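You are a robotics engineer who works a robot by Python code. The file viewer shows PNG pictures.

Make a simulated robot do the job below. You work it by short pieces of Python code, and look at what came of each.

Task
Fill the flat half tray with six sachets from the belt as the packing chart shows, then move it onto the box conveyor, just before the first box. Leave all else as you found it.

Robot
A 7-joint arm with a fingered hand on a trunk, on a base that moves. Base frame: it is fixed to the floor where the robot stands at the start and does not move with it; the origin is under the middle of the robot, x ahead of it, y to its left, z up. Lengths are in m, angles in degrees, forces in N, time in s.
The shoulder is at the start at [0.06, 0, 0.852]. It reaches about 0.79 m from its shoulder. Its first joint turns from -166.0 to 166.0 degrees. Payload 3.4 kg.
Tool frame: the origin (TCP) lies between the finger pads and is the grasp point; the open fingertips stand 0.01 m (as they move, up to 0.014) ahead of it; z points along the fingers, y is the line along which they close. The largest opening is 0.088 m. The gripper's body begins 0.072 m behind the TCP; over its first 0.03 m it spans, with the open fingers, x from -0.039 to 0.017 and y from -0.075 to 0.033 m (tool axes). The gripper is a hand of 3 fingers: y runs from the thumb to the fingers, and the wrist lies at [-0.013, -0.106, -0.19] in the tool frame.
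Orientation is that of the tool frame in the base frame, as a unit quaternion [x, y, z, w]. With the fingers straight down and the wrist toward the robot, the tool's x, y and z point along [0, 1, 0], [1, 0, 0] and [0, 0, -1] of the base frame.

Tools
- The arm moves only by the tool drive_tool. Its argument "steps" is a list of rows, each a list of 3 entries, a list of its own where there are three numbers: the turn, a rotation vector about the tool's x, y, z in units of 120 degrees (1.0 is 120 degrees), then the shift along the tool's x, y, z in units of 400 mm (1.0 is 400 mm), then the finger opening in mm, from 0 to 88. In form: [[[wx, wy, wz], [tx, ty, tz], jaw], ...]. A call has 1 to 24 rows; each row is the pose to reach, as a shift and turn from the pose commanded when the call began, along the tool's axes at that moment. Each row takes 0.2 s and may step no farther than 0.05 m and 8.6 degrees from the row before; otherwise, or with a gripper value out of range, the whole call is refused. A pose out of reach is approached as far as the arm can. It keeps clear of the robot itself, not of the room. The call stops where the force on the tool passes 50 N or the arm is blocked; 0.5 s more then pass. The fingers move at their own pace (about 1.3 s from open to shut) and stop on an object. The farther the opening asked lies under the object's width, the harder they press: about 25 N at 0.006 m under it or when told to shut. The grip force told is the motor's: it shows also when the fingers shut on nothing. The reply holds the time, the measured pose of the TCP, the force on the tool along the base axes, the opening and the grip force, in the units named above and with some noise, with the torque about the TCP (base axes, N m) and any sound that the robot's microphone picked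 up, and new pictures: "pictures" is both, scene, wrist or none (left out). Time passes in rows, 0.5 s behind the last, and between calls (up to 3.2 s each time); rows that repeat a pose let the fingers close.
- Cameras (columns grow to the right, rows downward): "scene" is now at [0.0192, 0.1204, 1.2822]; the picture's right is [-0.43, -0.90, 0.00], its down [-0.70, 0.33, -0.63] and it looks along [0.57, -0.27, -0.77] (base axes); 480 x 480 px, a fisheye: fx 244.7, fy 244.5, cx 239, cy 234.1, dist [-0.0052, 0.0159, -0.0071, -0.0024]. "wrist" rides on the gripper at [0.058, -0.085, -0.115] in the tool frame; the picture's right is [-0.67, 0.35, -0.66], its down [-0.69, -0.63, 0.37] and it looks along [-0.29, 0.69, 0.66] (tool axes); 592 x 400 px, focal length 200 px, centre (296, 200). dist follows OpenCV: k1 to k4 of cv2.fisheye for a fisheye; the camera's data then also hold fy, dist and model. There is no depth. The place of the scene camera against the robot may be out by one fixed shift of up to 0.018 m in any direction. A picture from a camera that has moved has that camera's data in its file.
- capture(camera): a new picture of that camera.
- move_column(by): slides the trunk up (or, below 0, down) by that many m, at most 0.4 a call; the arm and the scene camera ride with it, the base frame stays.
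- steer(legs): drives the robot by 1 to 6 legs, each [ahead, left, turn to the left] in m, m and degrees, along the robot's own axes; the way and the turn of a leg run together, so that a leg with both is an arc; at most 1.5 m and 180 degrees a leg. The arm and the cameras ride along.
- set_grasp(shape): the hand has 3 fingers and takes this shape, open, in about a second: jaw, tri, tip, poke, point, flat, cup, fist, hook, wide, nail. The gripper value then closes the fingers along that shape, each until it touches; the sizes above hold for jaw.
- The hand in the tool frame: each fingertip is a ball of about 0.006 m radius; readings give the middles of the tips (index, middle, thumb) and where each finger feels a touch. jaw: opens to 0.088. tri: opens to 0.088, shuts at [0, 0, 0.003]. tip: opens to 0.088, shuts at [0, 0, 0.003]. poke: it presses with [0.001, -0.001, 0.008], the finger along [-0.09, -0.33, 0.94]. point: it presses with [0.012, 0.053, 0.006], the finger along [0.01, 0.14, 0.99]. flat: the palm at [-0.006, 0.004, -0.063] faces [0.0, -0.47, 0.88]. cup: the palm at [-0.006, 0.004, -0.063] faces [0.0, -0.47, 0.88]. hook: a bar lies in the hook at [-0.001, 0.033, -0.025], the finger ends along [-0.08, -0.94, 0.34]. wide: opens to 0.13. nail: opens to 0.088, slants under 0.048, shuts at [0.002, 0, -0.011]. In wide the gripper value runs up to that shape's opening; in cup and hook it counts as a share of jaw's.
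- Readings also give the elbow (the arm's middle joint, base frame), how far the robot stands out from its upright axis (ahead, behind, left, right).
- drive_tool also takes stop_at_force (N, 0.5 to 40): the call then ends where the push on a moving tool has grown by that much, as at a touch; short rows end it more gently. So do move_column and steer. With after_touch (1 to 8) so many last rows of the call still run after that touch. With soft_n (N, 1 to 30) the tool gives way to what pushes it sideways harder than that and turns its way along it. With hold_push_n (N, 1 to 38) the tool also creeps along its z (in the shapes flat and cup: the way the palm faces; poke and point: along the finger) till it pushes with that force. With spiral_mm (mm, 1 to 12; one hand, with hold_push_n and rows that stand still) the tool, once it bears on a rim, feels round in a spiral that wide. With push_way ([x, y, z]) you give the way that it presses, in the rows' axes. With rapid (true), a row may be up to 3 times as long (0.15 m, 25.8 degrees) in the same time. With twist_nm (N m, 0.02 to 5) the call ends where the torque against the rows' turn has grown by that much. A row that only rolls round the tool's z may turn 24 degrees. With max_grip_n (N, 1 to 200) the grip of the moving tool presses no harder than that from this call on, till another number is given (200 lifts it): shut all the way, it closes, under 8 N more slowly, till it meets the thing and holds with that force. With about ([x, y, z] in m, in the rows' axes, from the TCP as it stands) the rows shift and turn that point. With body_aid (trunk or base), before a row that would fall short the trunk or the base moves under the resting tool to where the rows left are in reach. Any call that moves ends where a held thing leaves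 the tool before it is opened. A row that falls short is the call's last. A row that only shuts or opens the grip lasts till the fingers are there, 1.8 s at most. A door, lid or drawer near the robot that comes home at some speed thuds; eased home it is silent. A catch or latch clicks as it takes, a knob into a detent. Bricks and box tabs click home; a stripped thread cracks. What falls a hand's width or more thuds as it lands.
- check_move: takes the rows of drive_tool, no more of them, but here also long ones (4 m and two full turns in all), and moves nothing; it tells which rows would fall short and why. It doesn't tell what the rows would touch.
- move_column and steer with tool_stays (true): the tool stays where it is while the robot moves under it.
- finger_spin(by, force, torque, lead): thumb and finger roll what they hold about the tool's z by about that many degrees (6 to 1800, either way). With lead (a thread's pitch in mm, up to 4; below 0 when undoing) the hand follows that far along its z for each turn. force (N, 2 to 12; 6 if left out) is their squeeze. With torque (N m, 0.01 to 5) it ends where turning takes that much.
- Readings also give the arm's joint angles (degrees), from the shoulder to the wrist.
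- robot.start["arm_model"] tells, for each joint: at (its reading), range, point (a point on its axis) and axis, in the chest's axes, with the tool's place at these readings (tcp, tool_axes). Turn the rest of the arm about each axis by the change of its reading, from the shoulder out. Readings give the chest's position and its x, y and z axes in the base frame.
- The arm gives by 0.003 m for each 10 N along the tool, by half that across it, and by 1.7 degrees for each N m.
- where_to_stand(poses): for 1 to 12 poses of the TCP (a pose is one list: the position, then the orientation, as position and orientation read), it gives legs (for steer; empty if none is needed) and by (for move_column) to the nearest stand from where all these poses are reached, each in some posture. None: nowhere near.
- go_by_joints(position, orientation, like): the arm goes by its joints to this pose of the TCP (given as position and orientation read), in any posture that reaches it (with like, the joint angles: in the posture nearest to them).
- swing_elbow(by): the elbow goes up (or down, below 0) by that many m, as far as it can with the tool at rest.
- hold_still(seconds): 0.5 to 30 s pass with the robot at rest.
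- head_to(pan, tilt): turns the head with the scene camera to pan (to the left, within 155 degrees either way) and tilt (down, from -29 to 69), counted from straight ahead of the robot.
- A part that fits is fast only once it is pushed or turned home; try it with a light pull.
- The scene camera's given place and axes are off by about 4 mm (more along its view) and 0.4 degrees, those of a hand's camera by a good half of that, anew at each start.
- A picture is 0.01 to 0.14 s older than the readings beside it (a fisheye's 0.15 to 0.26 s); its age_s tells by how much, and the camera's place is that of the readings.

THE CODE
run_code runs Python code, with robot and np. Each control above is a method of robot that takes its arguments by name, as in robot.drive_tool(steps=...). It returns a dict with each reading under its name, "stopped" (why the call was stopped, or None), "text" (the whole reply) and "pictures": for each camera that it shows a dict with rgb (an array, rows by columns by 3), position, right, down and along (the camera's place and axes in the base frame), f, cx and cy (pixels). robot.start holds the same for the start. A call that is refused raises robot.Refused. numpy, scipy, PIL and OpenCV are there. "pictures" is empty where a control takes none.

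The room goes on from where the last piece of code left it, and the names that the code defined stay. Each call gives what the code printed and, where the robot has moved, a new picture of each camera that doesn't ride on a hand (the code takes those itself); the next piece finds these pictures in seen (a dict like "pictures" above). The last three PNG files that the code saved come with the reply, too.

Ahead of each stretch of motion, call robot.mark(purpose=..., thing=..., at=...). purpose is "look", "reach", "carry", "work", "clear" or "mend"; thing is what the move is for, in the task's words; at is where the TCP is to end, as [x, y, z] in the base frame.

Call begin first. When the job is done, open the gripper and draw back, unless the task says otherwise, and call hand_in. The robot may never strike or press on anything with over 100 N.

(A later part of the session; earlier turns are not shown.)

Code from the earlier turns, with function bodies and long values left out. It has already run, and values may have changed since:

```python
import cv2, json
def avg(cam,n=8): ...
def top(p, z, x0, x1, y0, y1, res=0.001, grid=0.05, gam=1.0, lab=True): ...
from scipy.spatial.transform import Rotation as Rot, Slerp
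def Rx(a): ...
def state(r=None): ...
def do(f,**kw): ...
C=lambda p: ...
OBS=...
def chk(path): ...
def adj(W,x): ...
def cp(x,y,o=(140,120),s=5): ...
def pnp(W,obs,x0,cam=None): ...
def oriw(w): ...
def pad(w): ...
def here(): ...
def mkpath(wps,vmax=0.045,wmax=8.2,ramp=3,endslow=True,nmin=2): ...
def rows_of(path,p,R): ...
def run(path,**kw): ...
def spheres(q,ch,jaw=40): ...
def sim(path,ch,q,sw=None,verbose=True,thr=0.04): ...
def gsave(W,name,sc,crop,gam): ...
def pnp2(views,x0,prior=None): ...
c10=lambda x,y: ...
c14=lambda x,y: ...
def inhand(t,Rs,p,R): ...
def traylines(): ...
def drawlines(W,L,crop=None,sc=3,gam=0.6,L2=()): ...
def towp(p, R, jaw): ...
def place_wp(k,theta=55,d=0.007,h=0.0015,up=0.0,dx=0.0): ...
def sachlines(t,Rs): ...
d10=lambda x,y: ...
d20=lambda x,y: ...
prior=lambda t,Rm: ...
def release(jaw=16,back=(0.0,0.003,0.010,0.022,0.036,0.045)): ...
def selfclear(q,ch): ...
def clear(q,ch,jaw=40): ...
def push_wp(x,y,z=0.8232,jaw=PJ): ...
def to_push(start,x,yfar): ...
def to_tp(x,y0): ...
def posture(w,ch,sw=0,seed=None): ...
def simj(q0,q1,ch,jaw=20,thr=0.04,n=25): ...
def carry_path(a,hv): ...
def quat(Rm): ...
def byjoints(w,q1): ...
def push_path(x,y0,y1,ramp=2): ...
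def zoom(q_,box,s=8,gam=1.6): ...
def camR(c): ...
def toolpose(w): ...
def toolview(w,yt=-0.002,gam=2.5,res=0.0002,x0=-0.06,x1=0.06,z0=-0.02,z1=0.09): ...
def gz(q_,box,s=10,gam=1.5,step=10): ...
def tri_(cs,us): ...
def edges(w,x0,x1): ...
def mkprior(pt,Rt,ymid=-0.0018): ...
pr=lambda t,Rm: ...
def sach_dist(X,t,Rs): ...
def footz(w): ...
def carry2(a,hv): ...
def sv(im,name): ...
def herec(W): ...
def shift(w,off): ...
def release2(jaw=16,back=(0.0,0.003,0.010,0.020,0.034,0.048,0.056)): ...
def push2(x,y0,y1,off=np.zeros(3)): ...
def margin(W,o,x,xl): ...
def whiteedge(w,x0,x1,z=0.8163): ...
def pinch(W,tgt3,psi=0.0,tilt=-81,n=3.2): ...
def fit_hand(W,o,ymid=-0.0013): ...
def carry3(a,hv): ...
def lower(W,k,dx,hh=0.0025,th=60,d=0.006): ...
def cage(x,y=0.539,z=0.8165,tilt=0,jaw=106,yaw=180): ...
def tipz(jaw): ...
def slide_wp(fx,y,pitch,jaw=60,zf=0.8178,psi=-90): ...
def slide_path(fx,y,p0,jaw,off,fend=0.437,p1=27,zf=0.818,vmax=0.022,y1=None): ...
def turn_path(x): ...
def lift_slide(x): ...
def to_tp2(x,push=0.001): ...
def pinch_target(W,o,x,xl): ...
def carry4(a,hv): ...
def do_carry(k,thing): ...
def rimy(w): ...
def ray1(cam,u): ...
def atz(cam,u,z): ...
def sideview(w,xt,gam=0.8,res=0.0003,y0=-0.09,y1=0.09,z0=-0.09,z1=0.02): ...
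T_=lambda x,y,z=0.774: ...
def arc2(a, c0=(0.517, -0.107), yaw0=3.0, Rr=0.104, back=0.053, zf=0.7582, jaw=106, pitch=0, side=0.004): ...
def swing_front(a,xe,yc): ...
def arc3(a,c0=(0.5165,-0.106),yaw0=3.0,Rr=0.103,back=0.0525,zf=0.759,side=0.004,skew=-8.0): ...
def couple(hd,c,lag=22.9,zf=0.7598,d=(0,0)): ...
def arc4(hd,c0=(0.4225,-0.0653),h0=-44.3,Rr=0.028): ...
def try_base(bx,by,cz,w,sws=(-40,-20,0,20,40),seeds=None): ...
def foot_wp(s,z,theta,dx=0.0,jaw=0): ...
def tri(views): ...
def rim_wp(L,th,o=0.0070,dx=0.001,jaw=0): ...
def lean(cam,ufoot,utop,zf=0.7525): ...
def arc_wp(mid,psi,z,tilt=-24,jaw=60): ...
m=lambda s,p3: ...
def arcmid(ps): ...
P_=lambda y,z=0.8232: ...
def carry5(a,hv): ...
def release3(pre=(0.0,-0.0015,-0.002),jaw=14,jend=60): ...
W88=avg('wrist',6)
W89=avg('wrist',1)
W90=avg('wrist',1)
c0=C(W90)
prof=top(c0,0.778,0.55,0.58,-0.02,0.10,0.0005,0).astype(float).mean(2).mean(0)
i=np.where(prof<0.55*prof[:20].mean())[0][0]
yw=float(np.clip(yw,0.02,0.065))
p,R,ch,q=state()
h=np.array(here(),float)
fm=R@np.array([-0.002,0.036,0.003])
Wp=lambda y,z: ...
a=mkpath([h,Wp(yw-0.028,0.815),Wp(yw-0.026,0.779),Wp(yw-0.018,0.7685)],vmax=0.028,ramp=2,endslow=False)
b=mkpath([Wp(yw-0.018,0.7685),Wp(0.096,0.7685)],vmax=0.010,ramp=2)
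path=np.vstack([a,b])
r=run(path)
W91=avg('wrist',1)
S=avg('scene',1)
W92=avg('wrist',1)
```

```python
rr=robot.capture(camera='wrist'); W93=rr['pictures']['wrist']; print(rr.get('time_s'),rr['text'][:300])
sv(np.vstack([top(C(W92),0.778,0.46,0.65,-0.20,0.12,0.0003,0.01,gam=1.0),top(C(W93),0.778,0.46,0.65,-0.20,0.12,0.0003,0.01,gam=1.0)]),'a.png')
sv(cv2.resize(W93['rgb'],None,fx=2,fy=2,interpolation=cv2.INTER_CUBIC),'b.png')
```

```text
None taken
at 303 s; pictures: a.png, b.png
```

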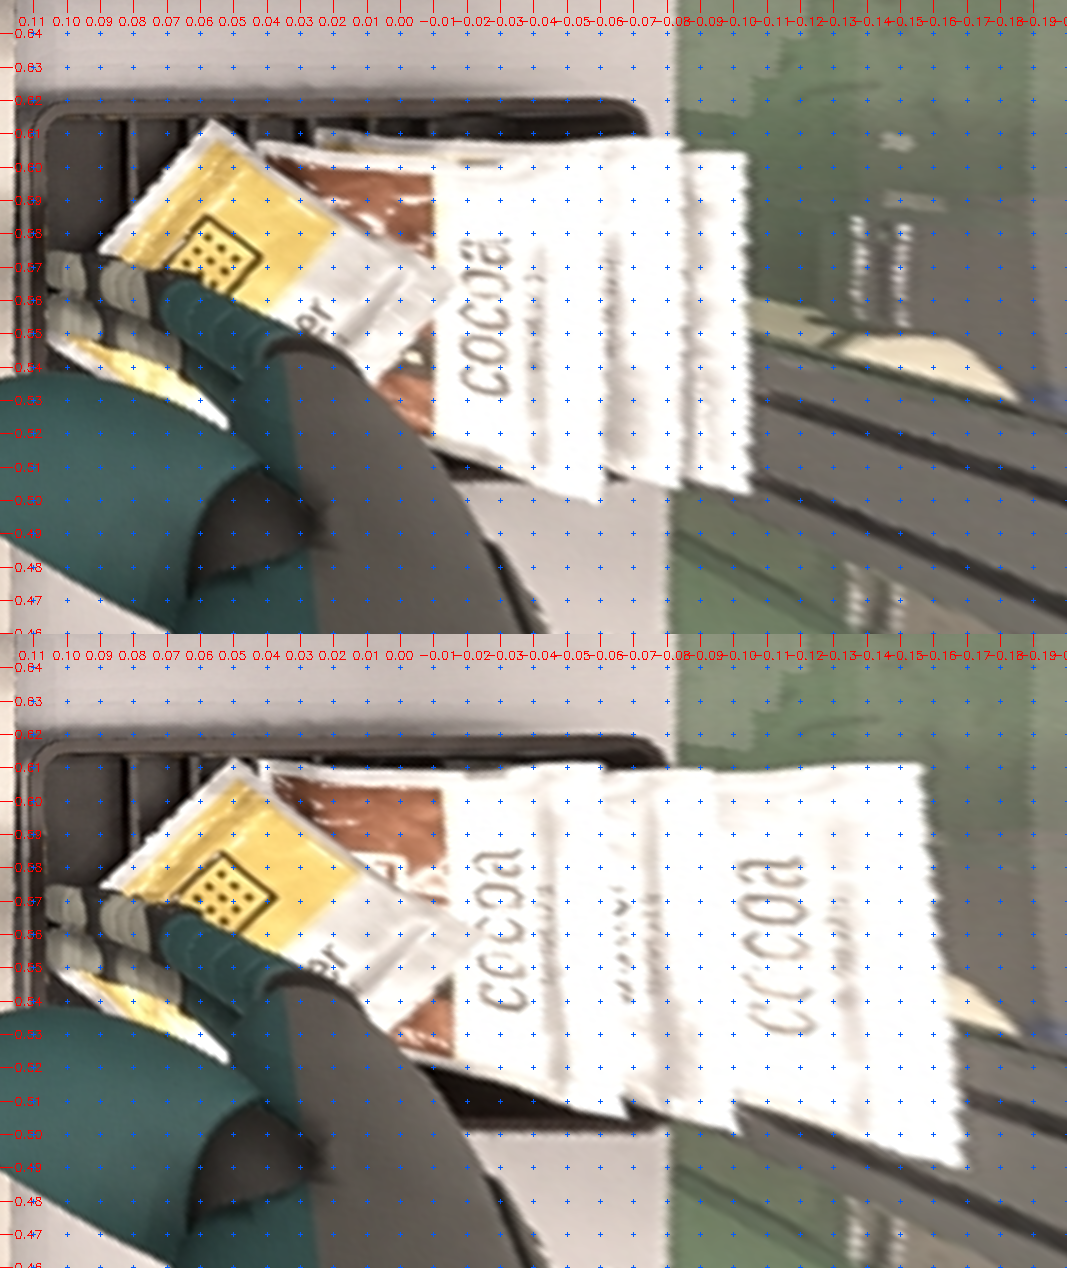

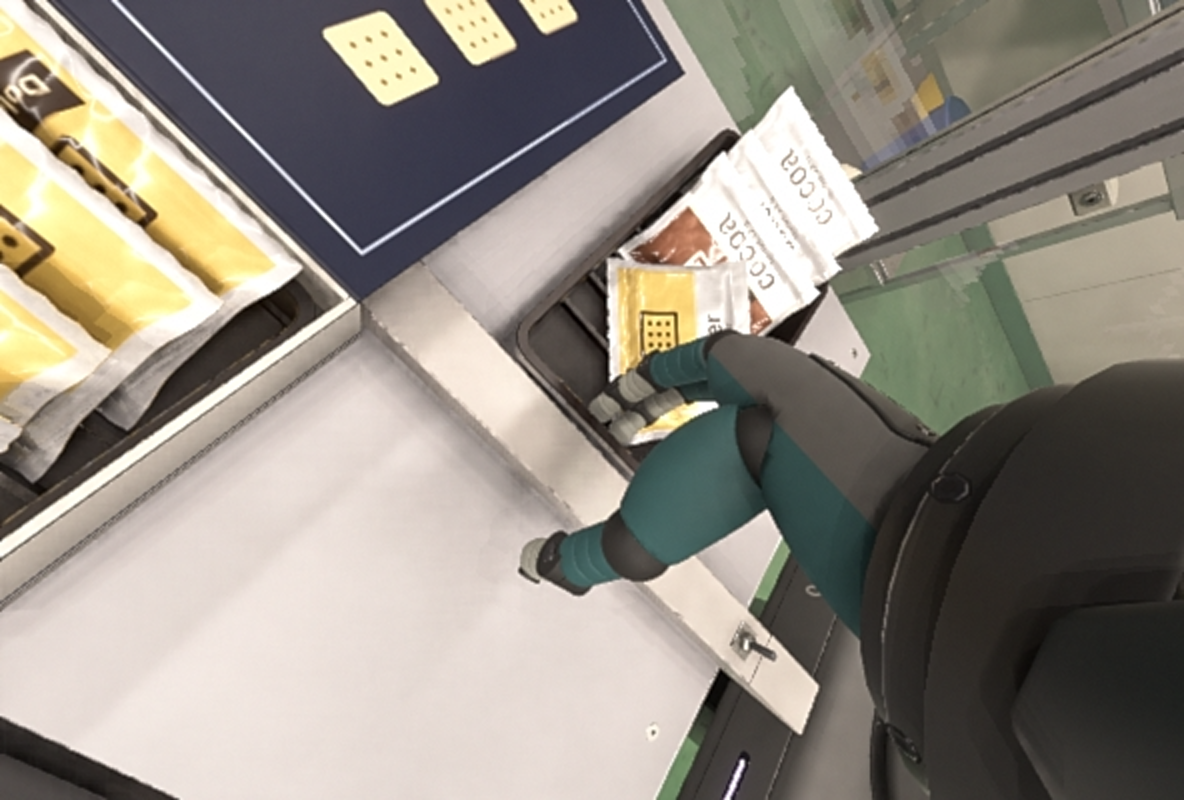

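```python
robot.mark(purpose='look',thing='tray',at=[0.5603,0.1296,0.7855])
r=do(robot.swing_elbow,by=-0.03)
Ws=[];Ss=[]
for i in range(6):
    Ws.append(robot.capture(camera='wrist')['pictures']['wrist']); Ss.append(robot.capture(camera='scene')['pictures']['scene'])
ims=[top(C(w),0.778,0.47,0.64,-0.19,0.12,0.0005,0,gam=1.2) for w in Ws]
sv(np.vstack([np.hstack(ims[0:2]),np.hstack(ims[2:4]),np.hstack(ims[4:6])]),'a.png')
ims=[zoom(s_,(335,260,415,325),7,1.0) for s_ in Ss]
sv(np.vstack([np.hstack(ims[0:2]),np.hstack(ims[2:4]),np.hstack(ims[4:6])]),'b.png')
```

```text
t 304.0 pos [0.5603, 0.1297, 0.7853] q [0.982, 0.012, -0.012, -0.19] F [0.7, 0.6, 0.4] w 0.0571 gf 0.0 stopped None
   joints [-72.4, 33.5, -71.1, 113.8, 19.7, 57.5, 81.3] elbow [0.2741, 0.2173, 1.1366] chest [0.1357, 0.0814, 0.9213] base [0.1362, 0.0791, -0.3]
at 306 s; pictures: scene, a.png, b.png
```

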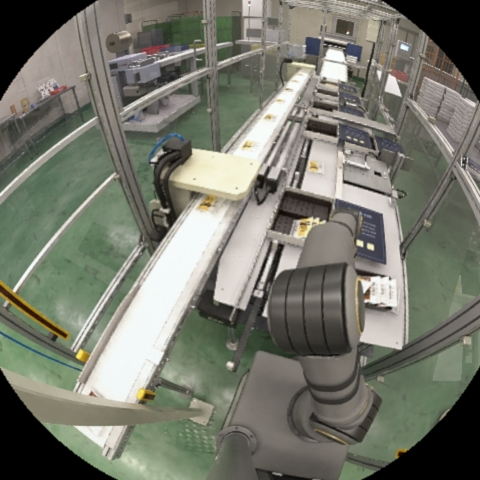

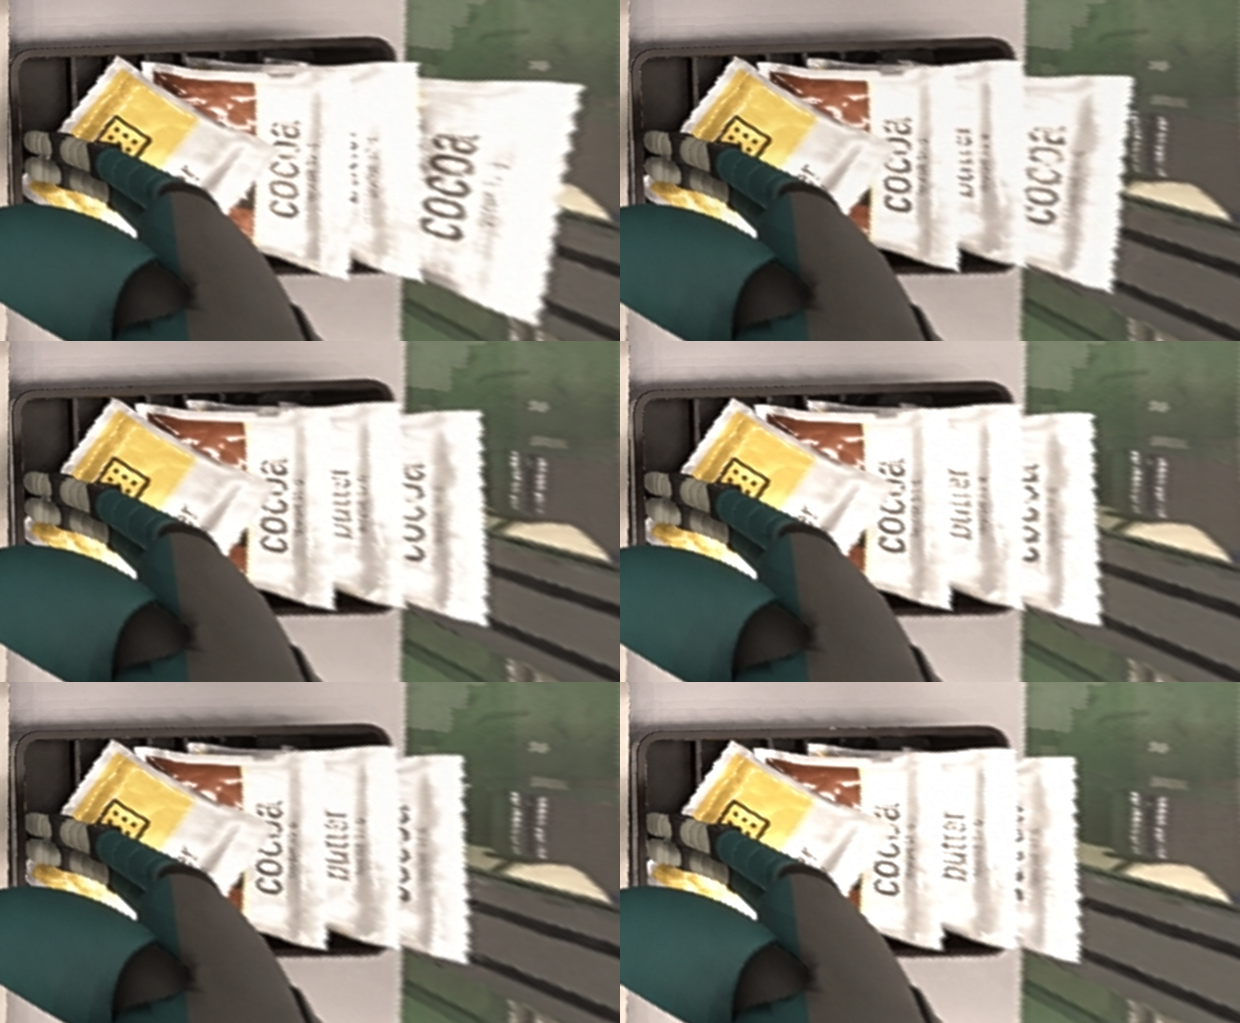

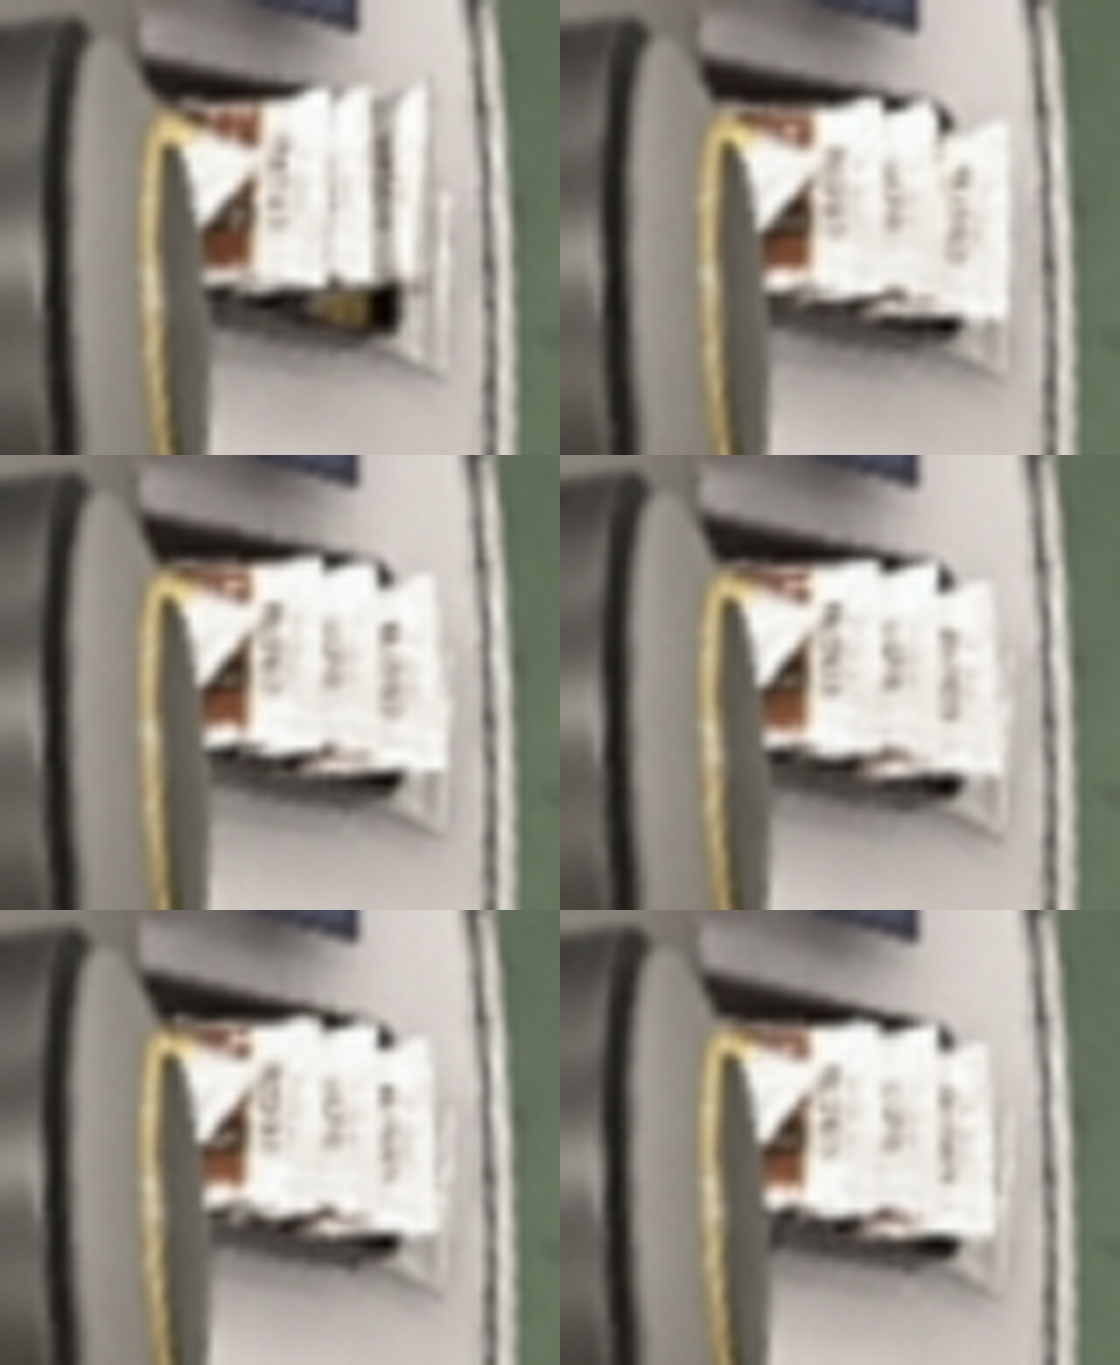

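```python
Ws2=[];Ss2=[]
for i in range(3):
    Ws2.append(robot.capture(camera='wrist')['pictures']['wrist']); Ss2.append(robot.capture(camera='scene')['pictures']['scene']); Ss2.append(robot.capture(camera='scene')['pictures']['scene'])
ims=[top(C(w),0.778,0.47,0.64,-0.19,0.12,0.0005,0,gam=1.2) for w in Ws2]
sv(np.vstack(ims),'a.png')
ims=[gz(s_,(360,265,415,325),9,1.6) for s_ in [Ss[2],Ss[5]]+Ss2[::2]+[Ss2[-1]]]
sv(np.vstack([np.hstack(ims[0:3]),np.hstack(ims[3:6])]),'b.png')
```

```text
at 308 s; pictures: a.png, b.png
```

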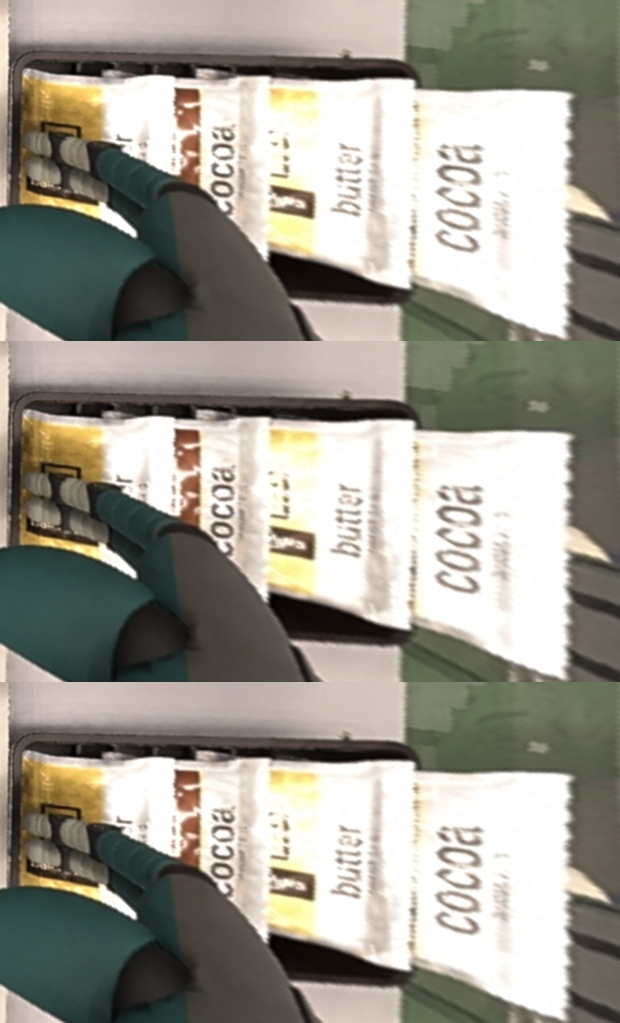

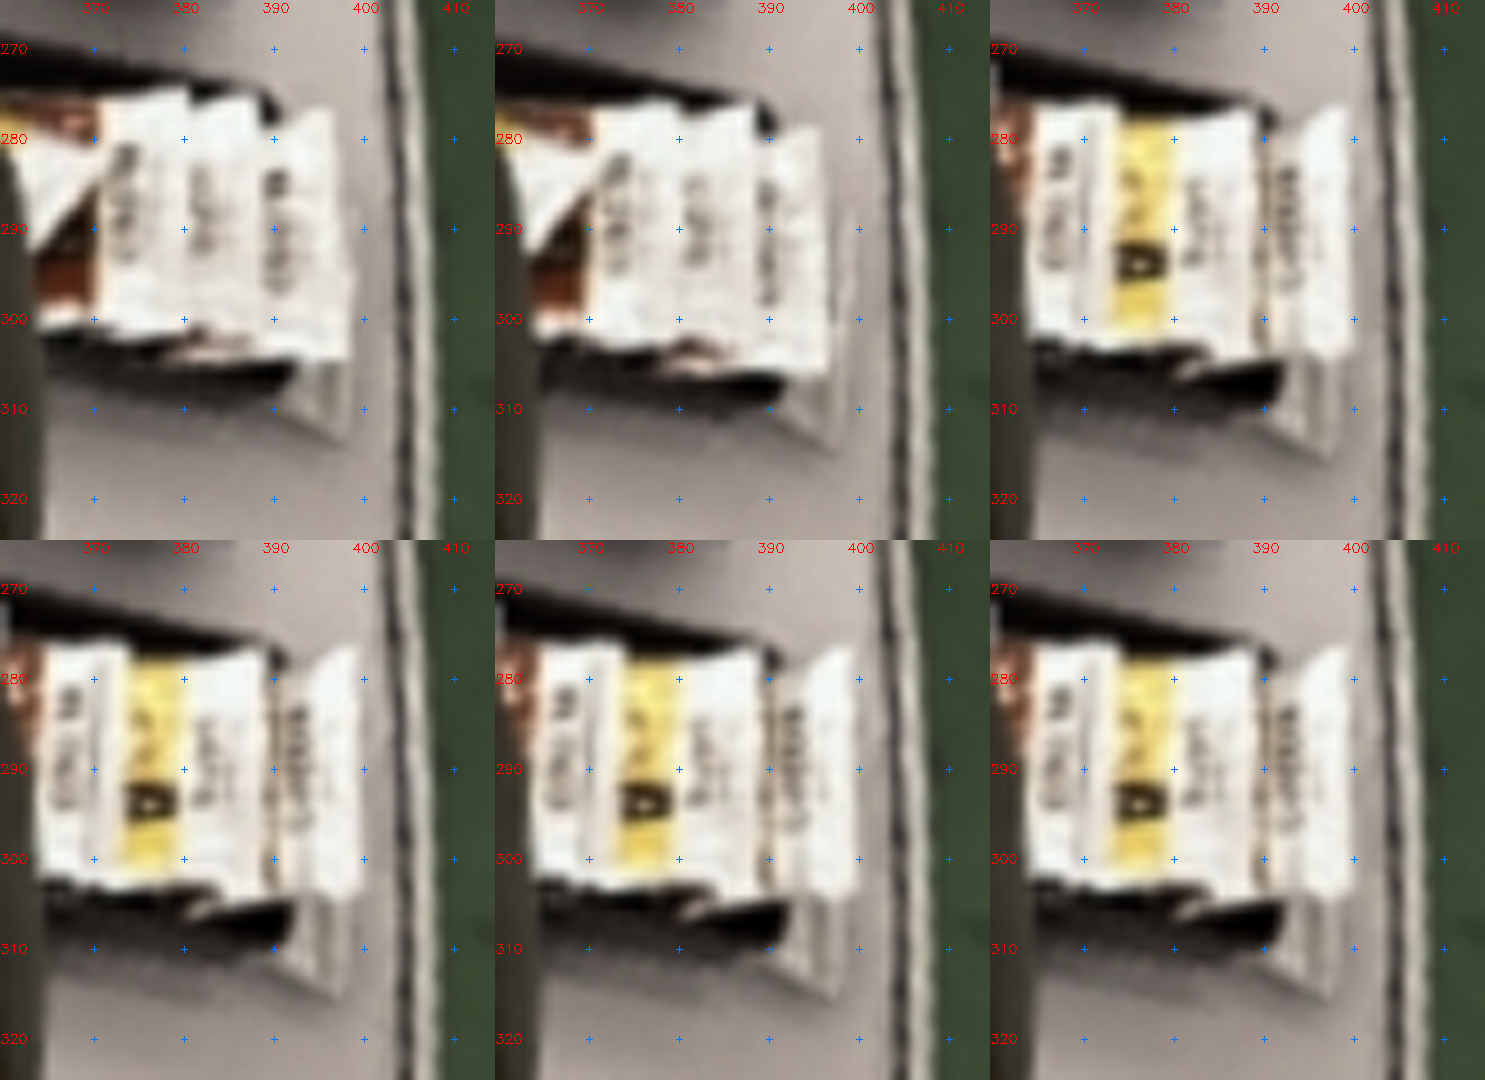

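```python
W94=avg('wrist',8); S94=avg('scene',8); c0=C(W94)
sv(gz(W94,(250,30,460,240),6,1.5),'a.png'); sv(top(c0,0.778,0.47,0.64,-0.19,0.13,0.00025,0.01,gam=1.0),'b.png'); sv(gz(S94,(350,262,415,325),14,1.6),'c.png')
print(c0['position'])
```

```text
[0.6229 0.1703 0.9256]
at 308 s; pictures: a.png, b.png, c.png
```

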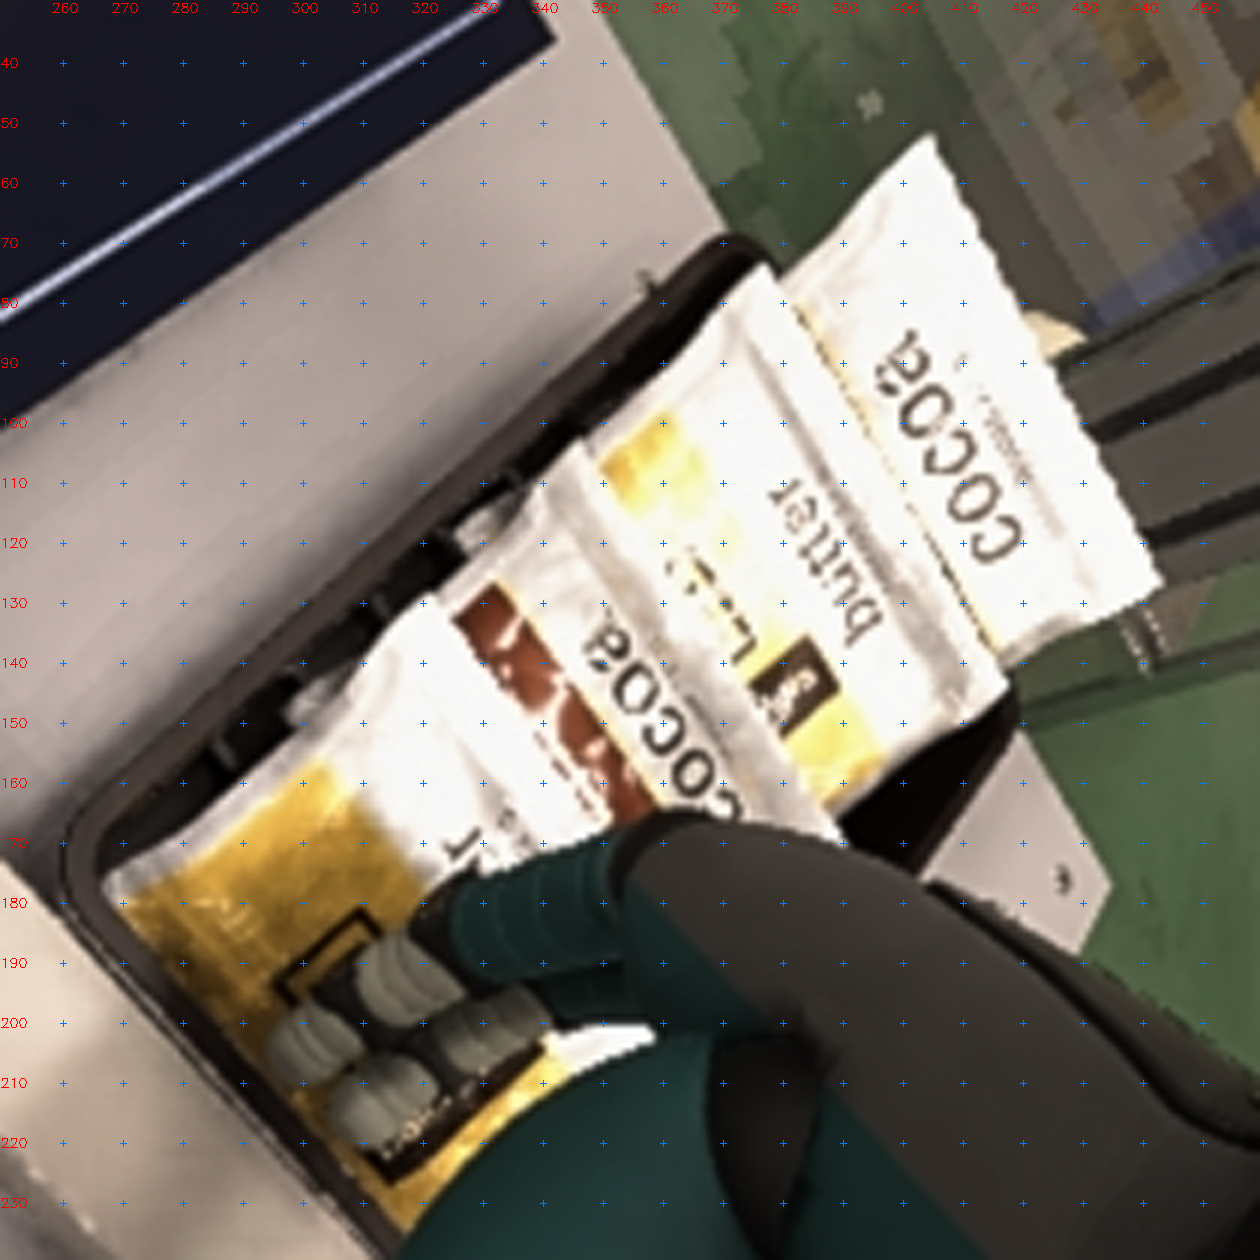

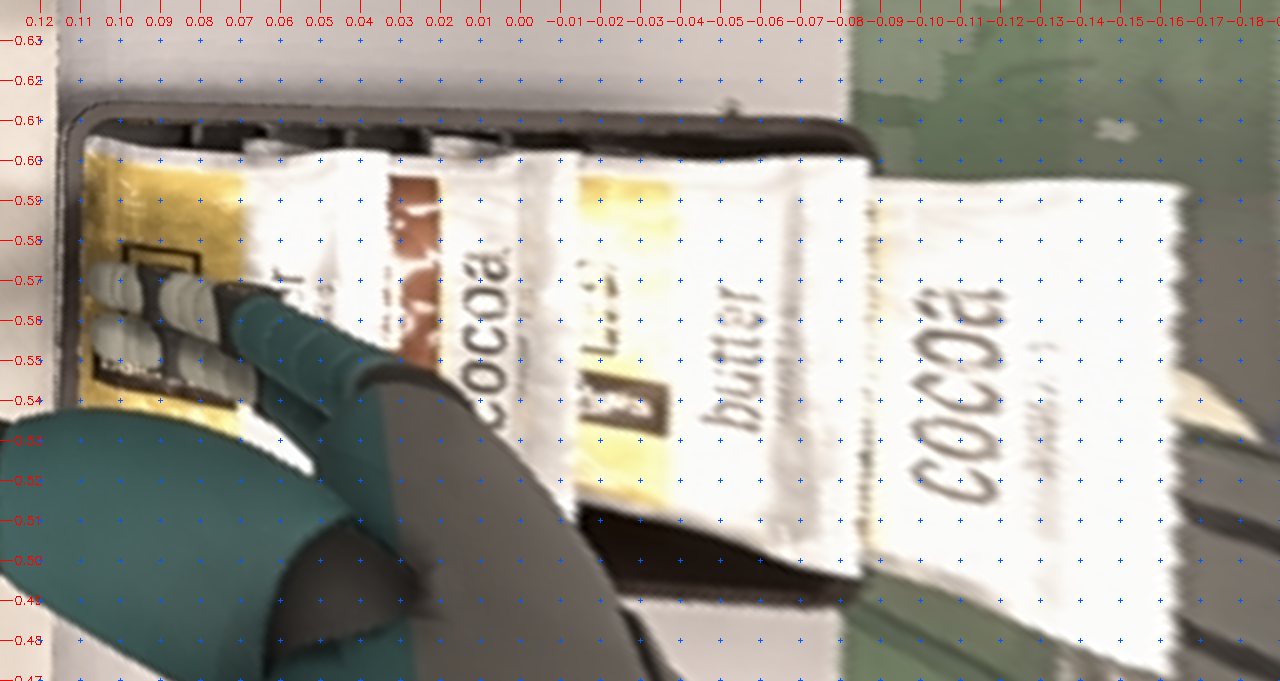

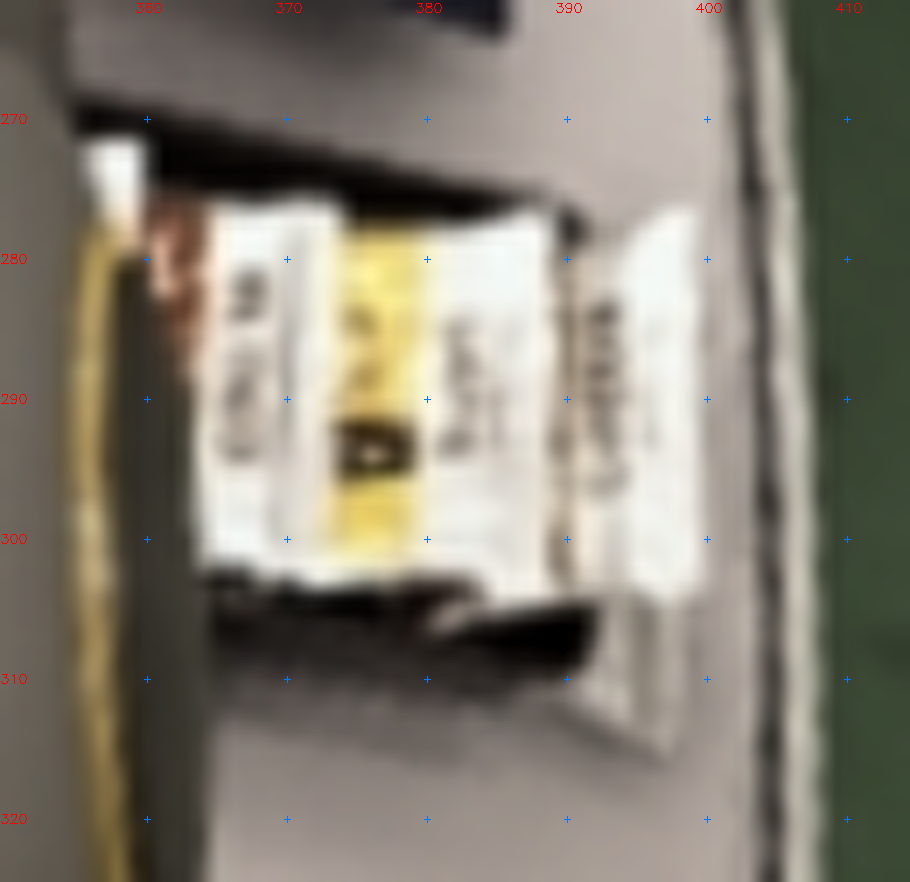

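```python
p,R,ch,q=state(); h=np.array(here(),float)
OBS['tray']=([0.493,-0.072,0.7],[0.613,0.116,0.79]); OBS['stack']=([0.50,-0.09,0.7],[0.603,-0.03,0.818])
e=[0.553,-0.005,0.872,-90,-30,24,0]
path=mkpath([h,h+[0,-0.003,0.02,0,0,0,0],[0.557,0.09,0.855,-91,-24,45,2],e],vmax=0.035,ramp=3); print(len(path)); sim(path,ch,q,thr=0.03)
t_=chk(path)['text']; assert 'every row' in t_
robot.mark(purpose='mend',thing='cocoa sachet in the wrong slot',at=[0.548,-0.087,0.815])
r=run(path)
W95=avg('wrist',8); c0=C(W95); print(c0['position'])
sv(gz(W95,(150,130,350,360),5,1.3),'a.png'); sv(top(c0,0.765,0.47,0.64,-0.14,0.13,0.00022,0.01,gam=0.8),'b.png')
```

```text
8
 rows 8 bad 0 qend [-56.  19. -80. 108.  13.  66.  62.] qmin [-77.  19. -86. 108.  11.  58.  62.] qmax [-56.  34. -71. 114.  20.  66.  81.] maxstep [7. 4. 5. 1. 3. 3. 5.] elbow [0.27 0.14 1.17]
  near: {'table': (0.022, 'tip'), 'rail': (0.012, 'tip'), 'tray': (-0.006, 'tip')}
check: every row is in reach
fingertips at the last pose, as now bent (base frame): [[0.557, -0.034, 0.851], [0.543, -0.034, 0.851], [0.553, 0.028, 0.888]]
t 309.9 pos [0.5532, -0.0051, 0.8705] q [0.965, 0.0, 0.001, -0.262] F [-0.5, 0.8, 1.1] w 0.0257 gf 3.1 stopped None
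   joints [-55.6, 18.0, -79.2, 108.3, 12.6, 66.0, 62.3] elbow [0.2734, 0.1303, 1.1672] chest [0.1357, 0.0811, 0.9213] base [0.1362, 0.0791, -0.3]
   >> joints allow a turn about the tool's z of: [70.0, -230.0]
[0.614  0.0117 1.0168]
at 310 s; pictures: scene, a.png, b.png
```

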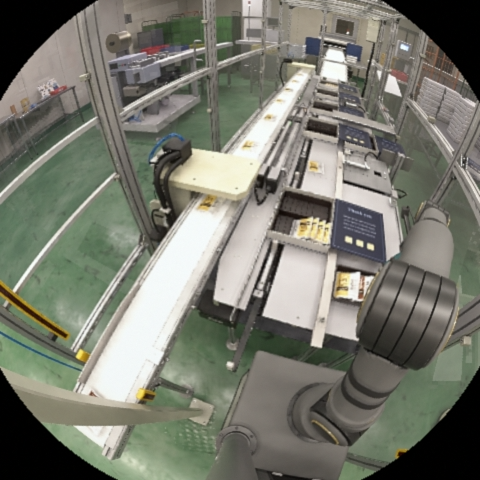

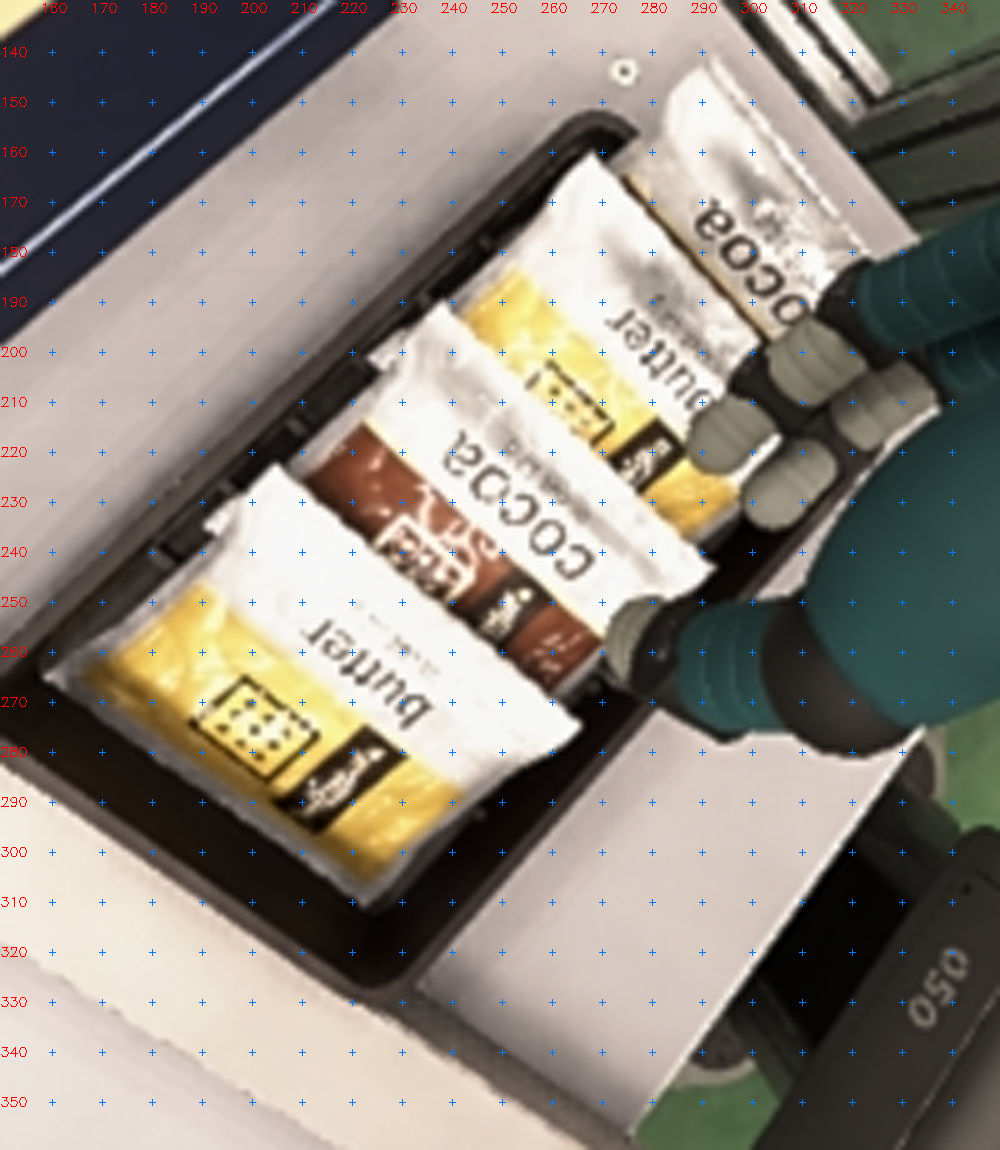

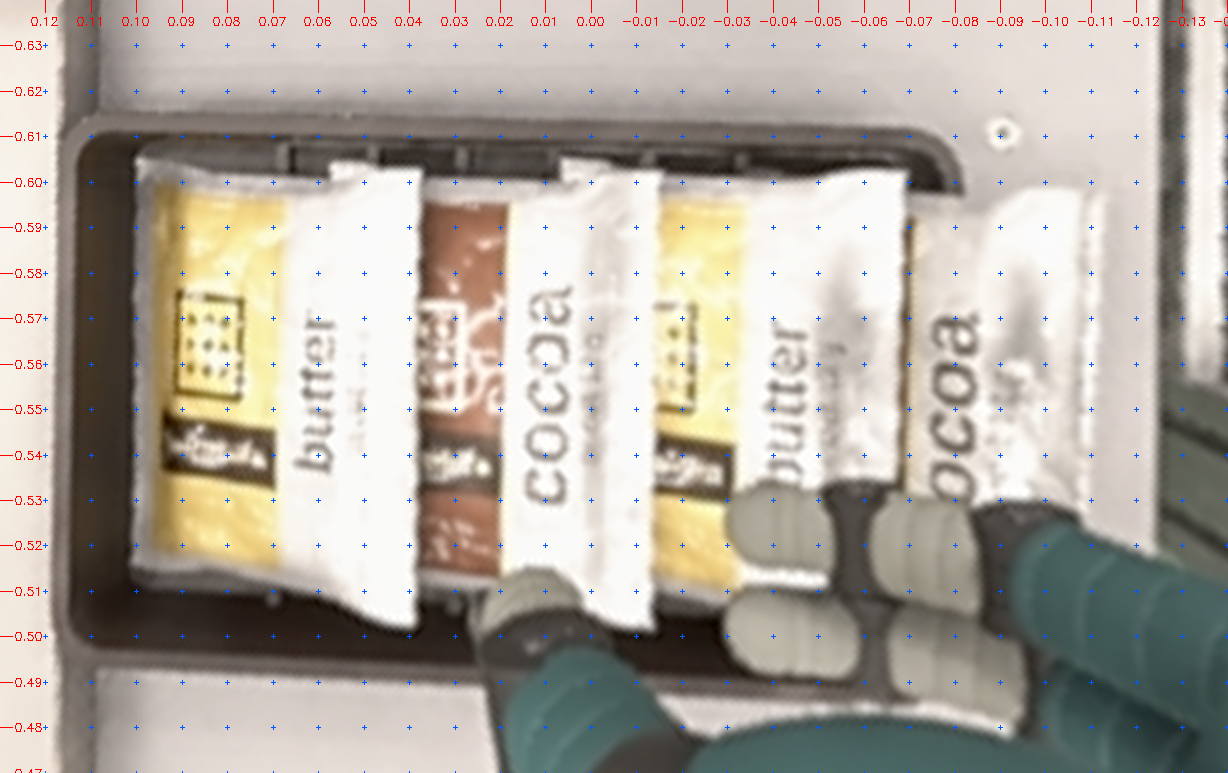

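```python
print(r['fingertips'])
sv(gz(W95,(150,210,280,320),9,1.3),'a.png'); sv(gz(W95,(205,135,335,255),9,2.0),'b.png')
```

```text
[[0.0052, 0.0178, 0.0024], [-0.0092, 0.0189, 0.003], [0.0, -0.0183, 0.0024]]
at 310 s; pictures: a.png, b.png
```

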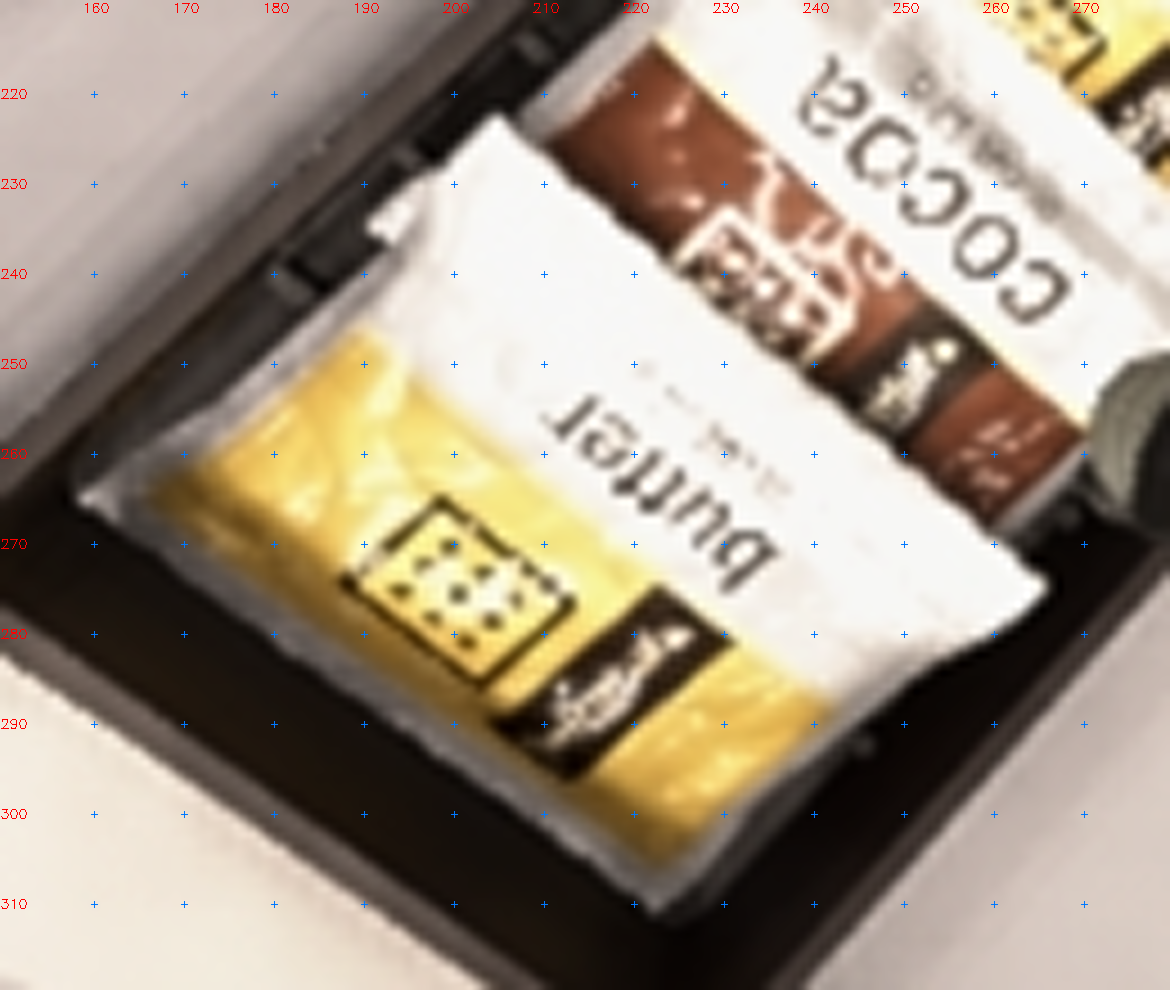

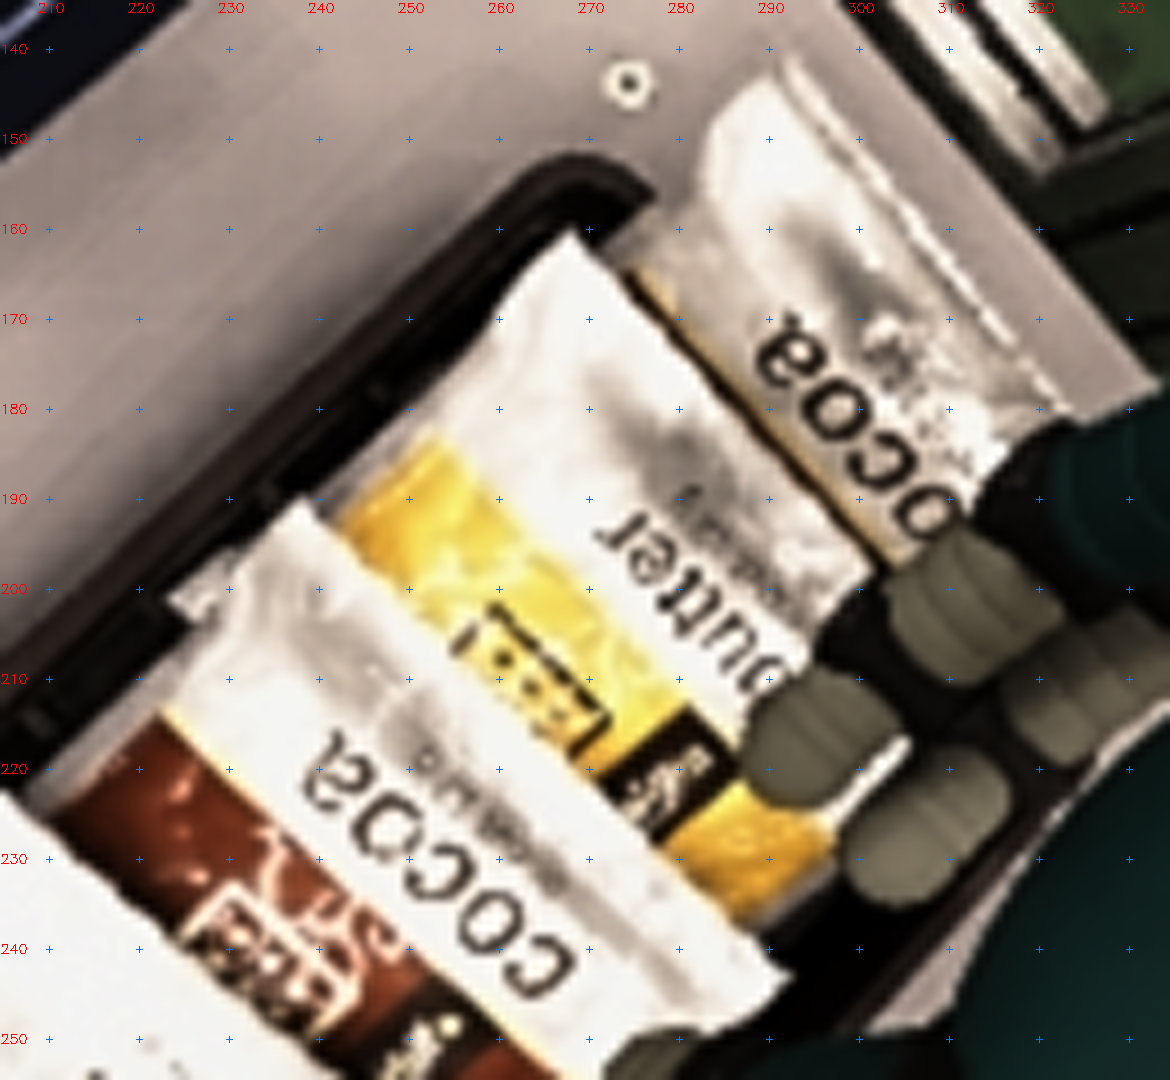

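```python
cA,cB=C(W94),C(W95)
def fit2(oA,oB,y0,th,name):
    x0=np.r_[0.555,y0,0.772,Rot.from_matrix(Rx(-th)).as_rotvec()]
    v=[(c,o_,1) for c,o_ in((cA,oA),(cB,oB)) if o_]
    t,Rs=pnp2(v,x0); e=Rot.from_matrix(Rs).as_euler('ZXY',degrees=True)
    print(name,t.round(4),e.round(1),'foot',(t+Rs@[0,0.036,0]).round(4),'top',(t+Rs@[0,-0.036,0]).round(4)); return t,Rs
s5=fit2(dict(c3=(320.5,127.5),y4=(303,156.3),l2=(309.3,180.7),l1=(295,193),c2=(266,176)),dict(c1=(222,311),c2=(157.7,265),c3=(204.5,222),c4=(266,274.5),y4=(189.5,245.7),y2=(242.5,288.3),l1=(187.3,274.3),l2=(198.3,264.7),l3=(213.3,276.3),l4=(203,286),b1=(222.3,274.3),b2=(231.3,280.7)),0.07,20,'#5')
s4=fit2(dict(c3=(346,102),y4=(332,126),c2=(296.5,147.5)),dict(c2=(190,234.7),c3=(238,189),c4=(292.7,243),y4=(222.3,213.7),b1=(252,242.7),b2=(259.3,249.7),l2=(230.5,232.7),l3=(244,245.3)),0.02,15,'#4')
s3=fit2(dict(c3=(377,73),c4=(417.5,143.5),y4=(361,97.5),c2=(325,118),b1=(383.5,135),b2=(389.5,144),y2=(397,155)),dict(c2=(223,200.7),c3=(268,160),y4=(253,182.7),b1=(281,212.7),l3=(272.3,214.7),l2=(259,201.3)),-0.028,20,'#3')
print('#2 far top',tri([(cA,(405,51.3)),(cB,(292,140.5))]))
for z in (0.81,0.815,0.82):
    A_,B_=atz(cA,(405,51.3),z),atz(cA,(443.3,126.3),z); print(z,A_.round(4),B_.round(4),np.linalg.norm(A_-B_).round(4))
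print('screw',atz(cB,(274.3,143.7),0.7495))
for u in [(182,241),(194.5,227.3),(208.5,214.7),(234,189.5),(246.5,177.5)]: print('rib',atz(cB,u,0.7575).round(4),atz(cB,u,0.765).round(4))
```

```text
res [-0.3  0.5  0.8 -2.   0.2 -1.2  0.2 -0.6 -4.3  3.   0.3 -0.4  0.7 -0.2  0.2  0.7 -0.6  0.2  0.9  0.2  0.3 -0.3 -0.4  0.7 -0.   0.1  0.2  0.  -1.1  0.3  0.
 -0.1 -0.4 -0.1]
#5 [0.5572 0.0701 0.7671] [ -2.1 -21.   -1.3] foot [0.5585 0.1037 0.7542] top [0.556  0.0365 0.78  ]
res [-0.5  0.2  1.2 -1.3 -0.4 -0.   0.5 -0.  -1.3  1.9 -0.8  0.9  0.8 -0.1  0.4 -0.1  1.  -0.5 -0.6  0.1 -0.1 -0.4]
#4 [0.5567 0.0232 0.7717] [ -1.2 -14.8   0.6] foot [0.5575 0.058  0.7625] top [ 0.556  -0.0116  0.7809]
res [-0.4 -0.  -0.3  0.9  0.4 -1.2 -0.7  0.1  0.1 -0.6  0.1 -0.6  0.1  0.   0.8 -0.  -0.7  1.   0.7  0.3 -0.6  0.1  0.  -0.4  0.6  0.6]
#3 [ 0.5572 -0.0261  0.7775] [ -1.9 -27.5  -0.9] foot [0.5583 0.0058 0.7609] top [ 0.5562 -0.058   0.7941]
#2 far top (array([ 0.6006, -0.0895,  0.8118]), [0.0003, 0.0003])
0.81 [ 0.6    -0.0936  0.81  ] [ 0.5044 -0.0905  0.81  ] 0.0956
0.815 [ 0.601  -0.0822  0.815 ] [ 0.5095 -0.0793  0.815 ] 0.0915
0.82 [ 0.602  -0.0708  0.82  ] [ 0.5147 -0.068   0.82  ] 0.0874
screw [ 0.6108 -0.0969  0.7495]
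rib [0.6053 0.0692 0.7575] [0.6056 0.0675 0.765 ]
rib [0.6064 0.0496 0.7575] [0.6066 0.0485 0.765 ]
rib [0.6054 0.0291 0.7575] [0.6056 0.0286 0.765 ]
rib [ 0.6054 -0.013   0.7575] [ 0.6056 -0.0122  0.765 ]
rib [ 0.6051 -0.0347  0.7575] [ 0.6053 -0.0334  0.765 ]
at 310 s; pictures: none, as the robot has not moved
```

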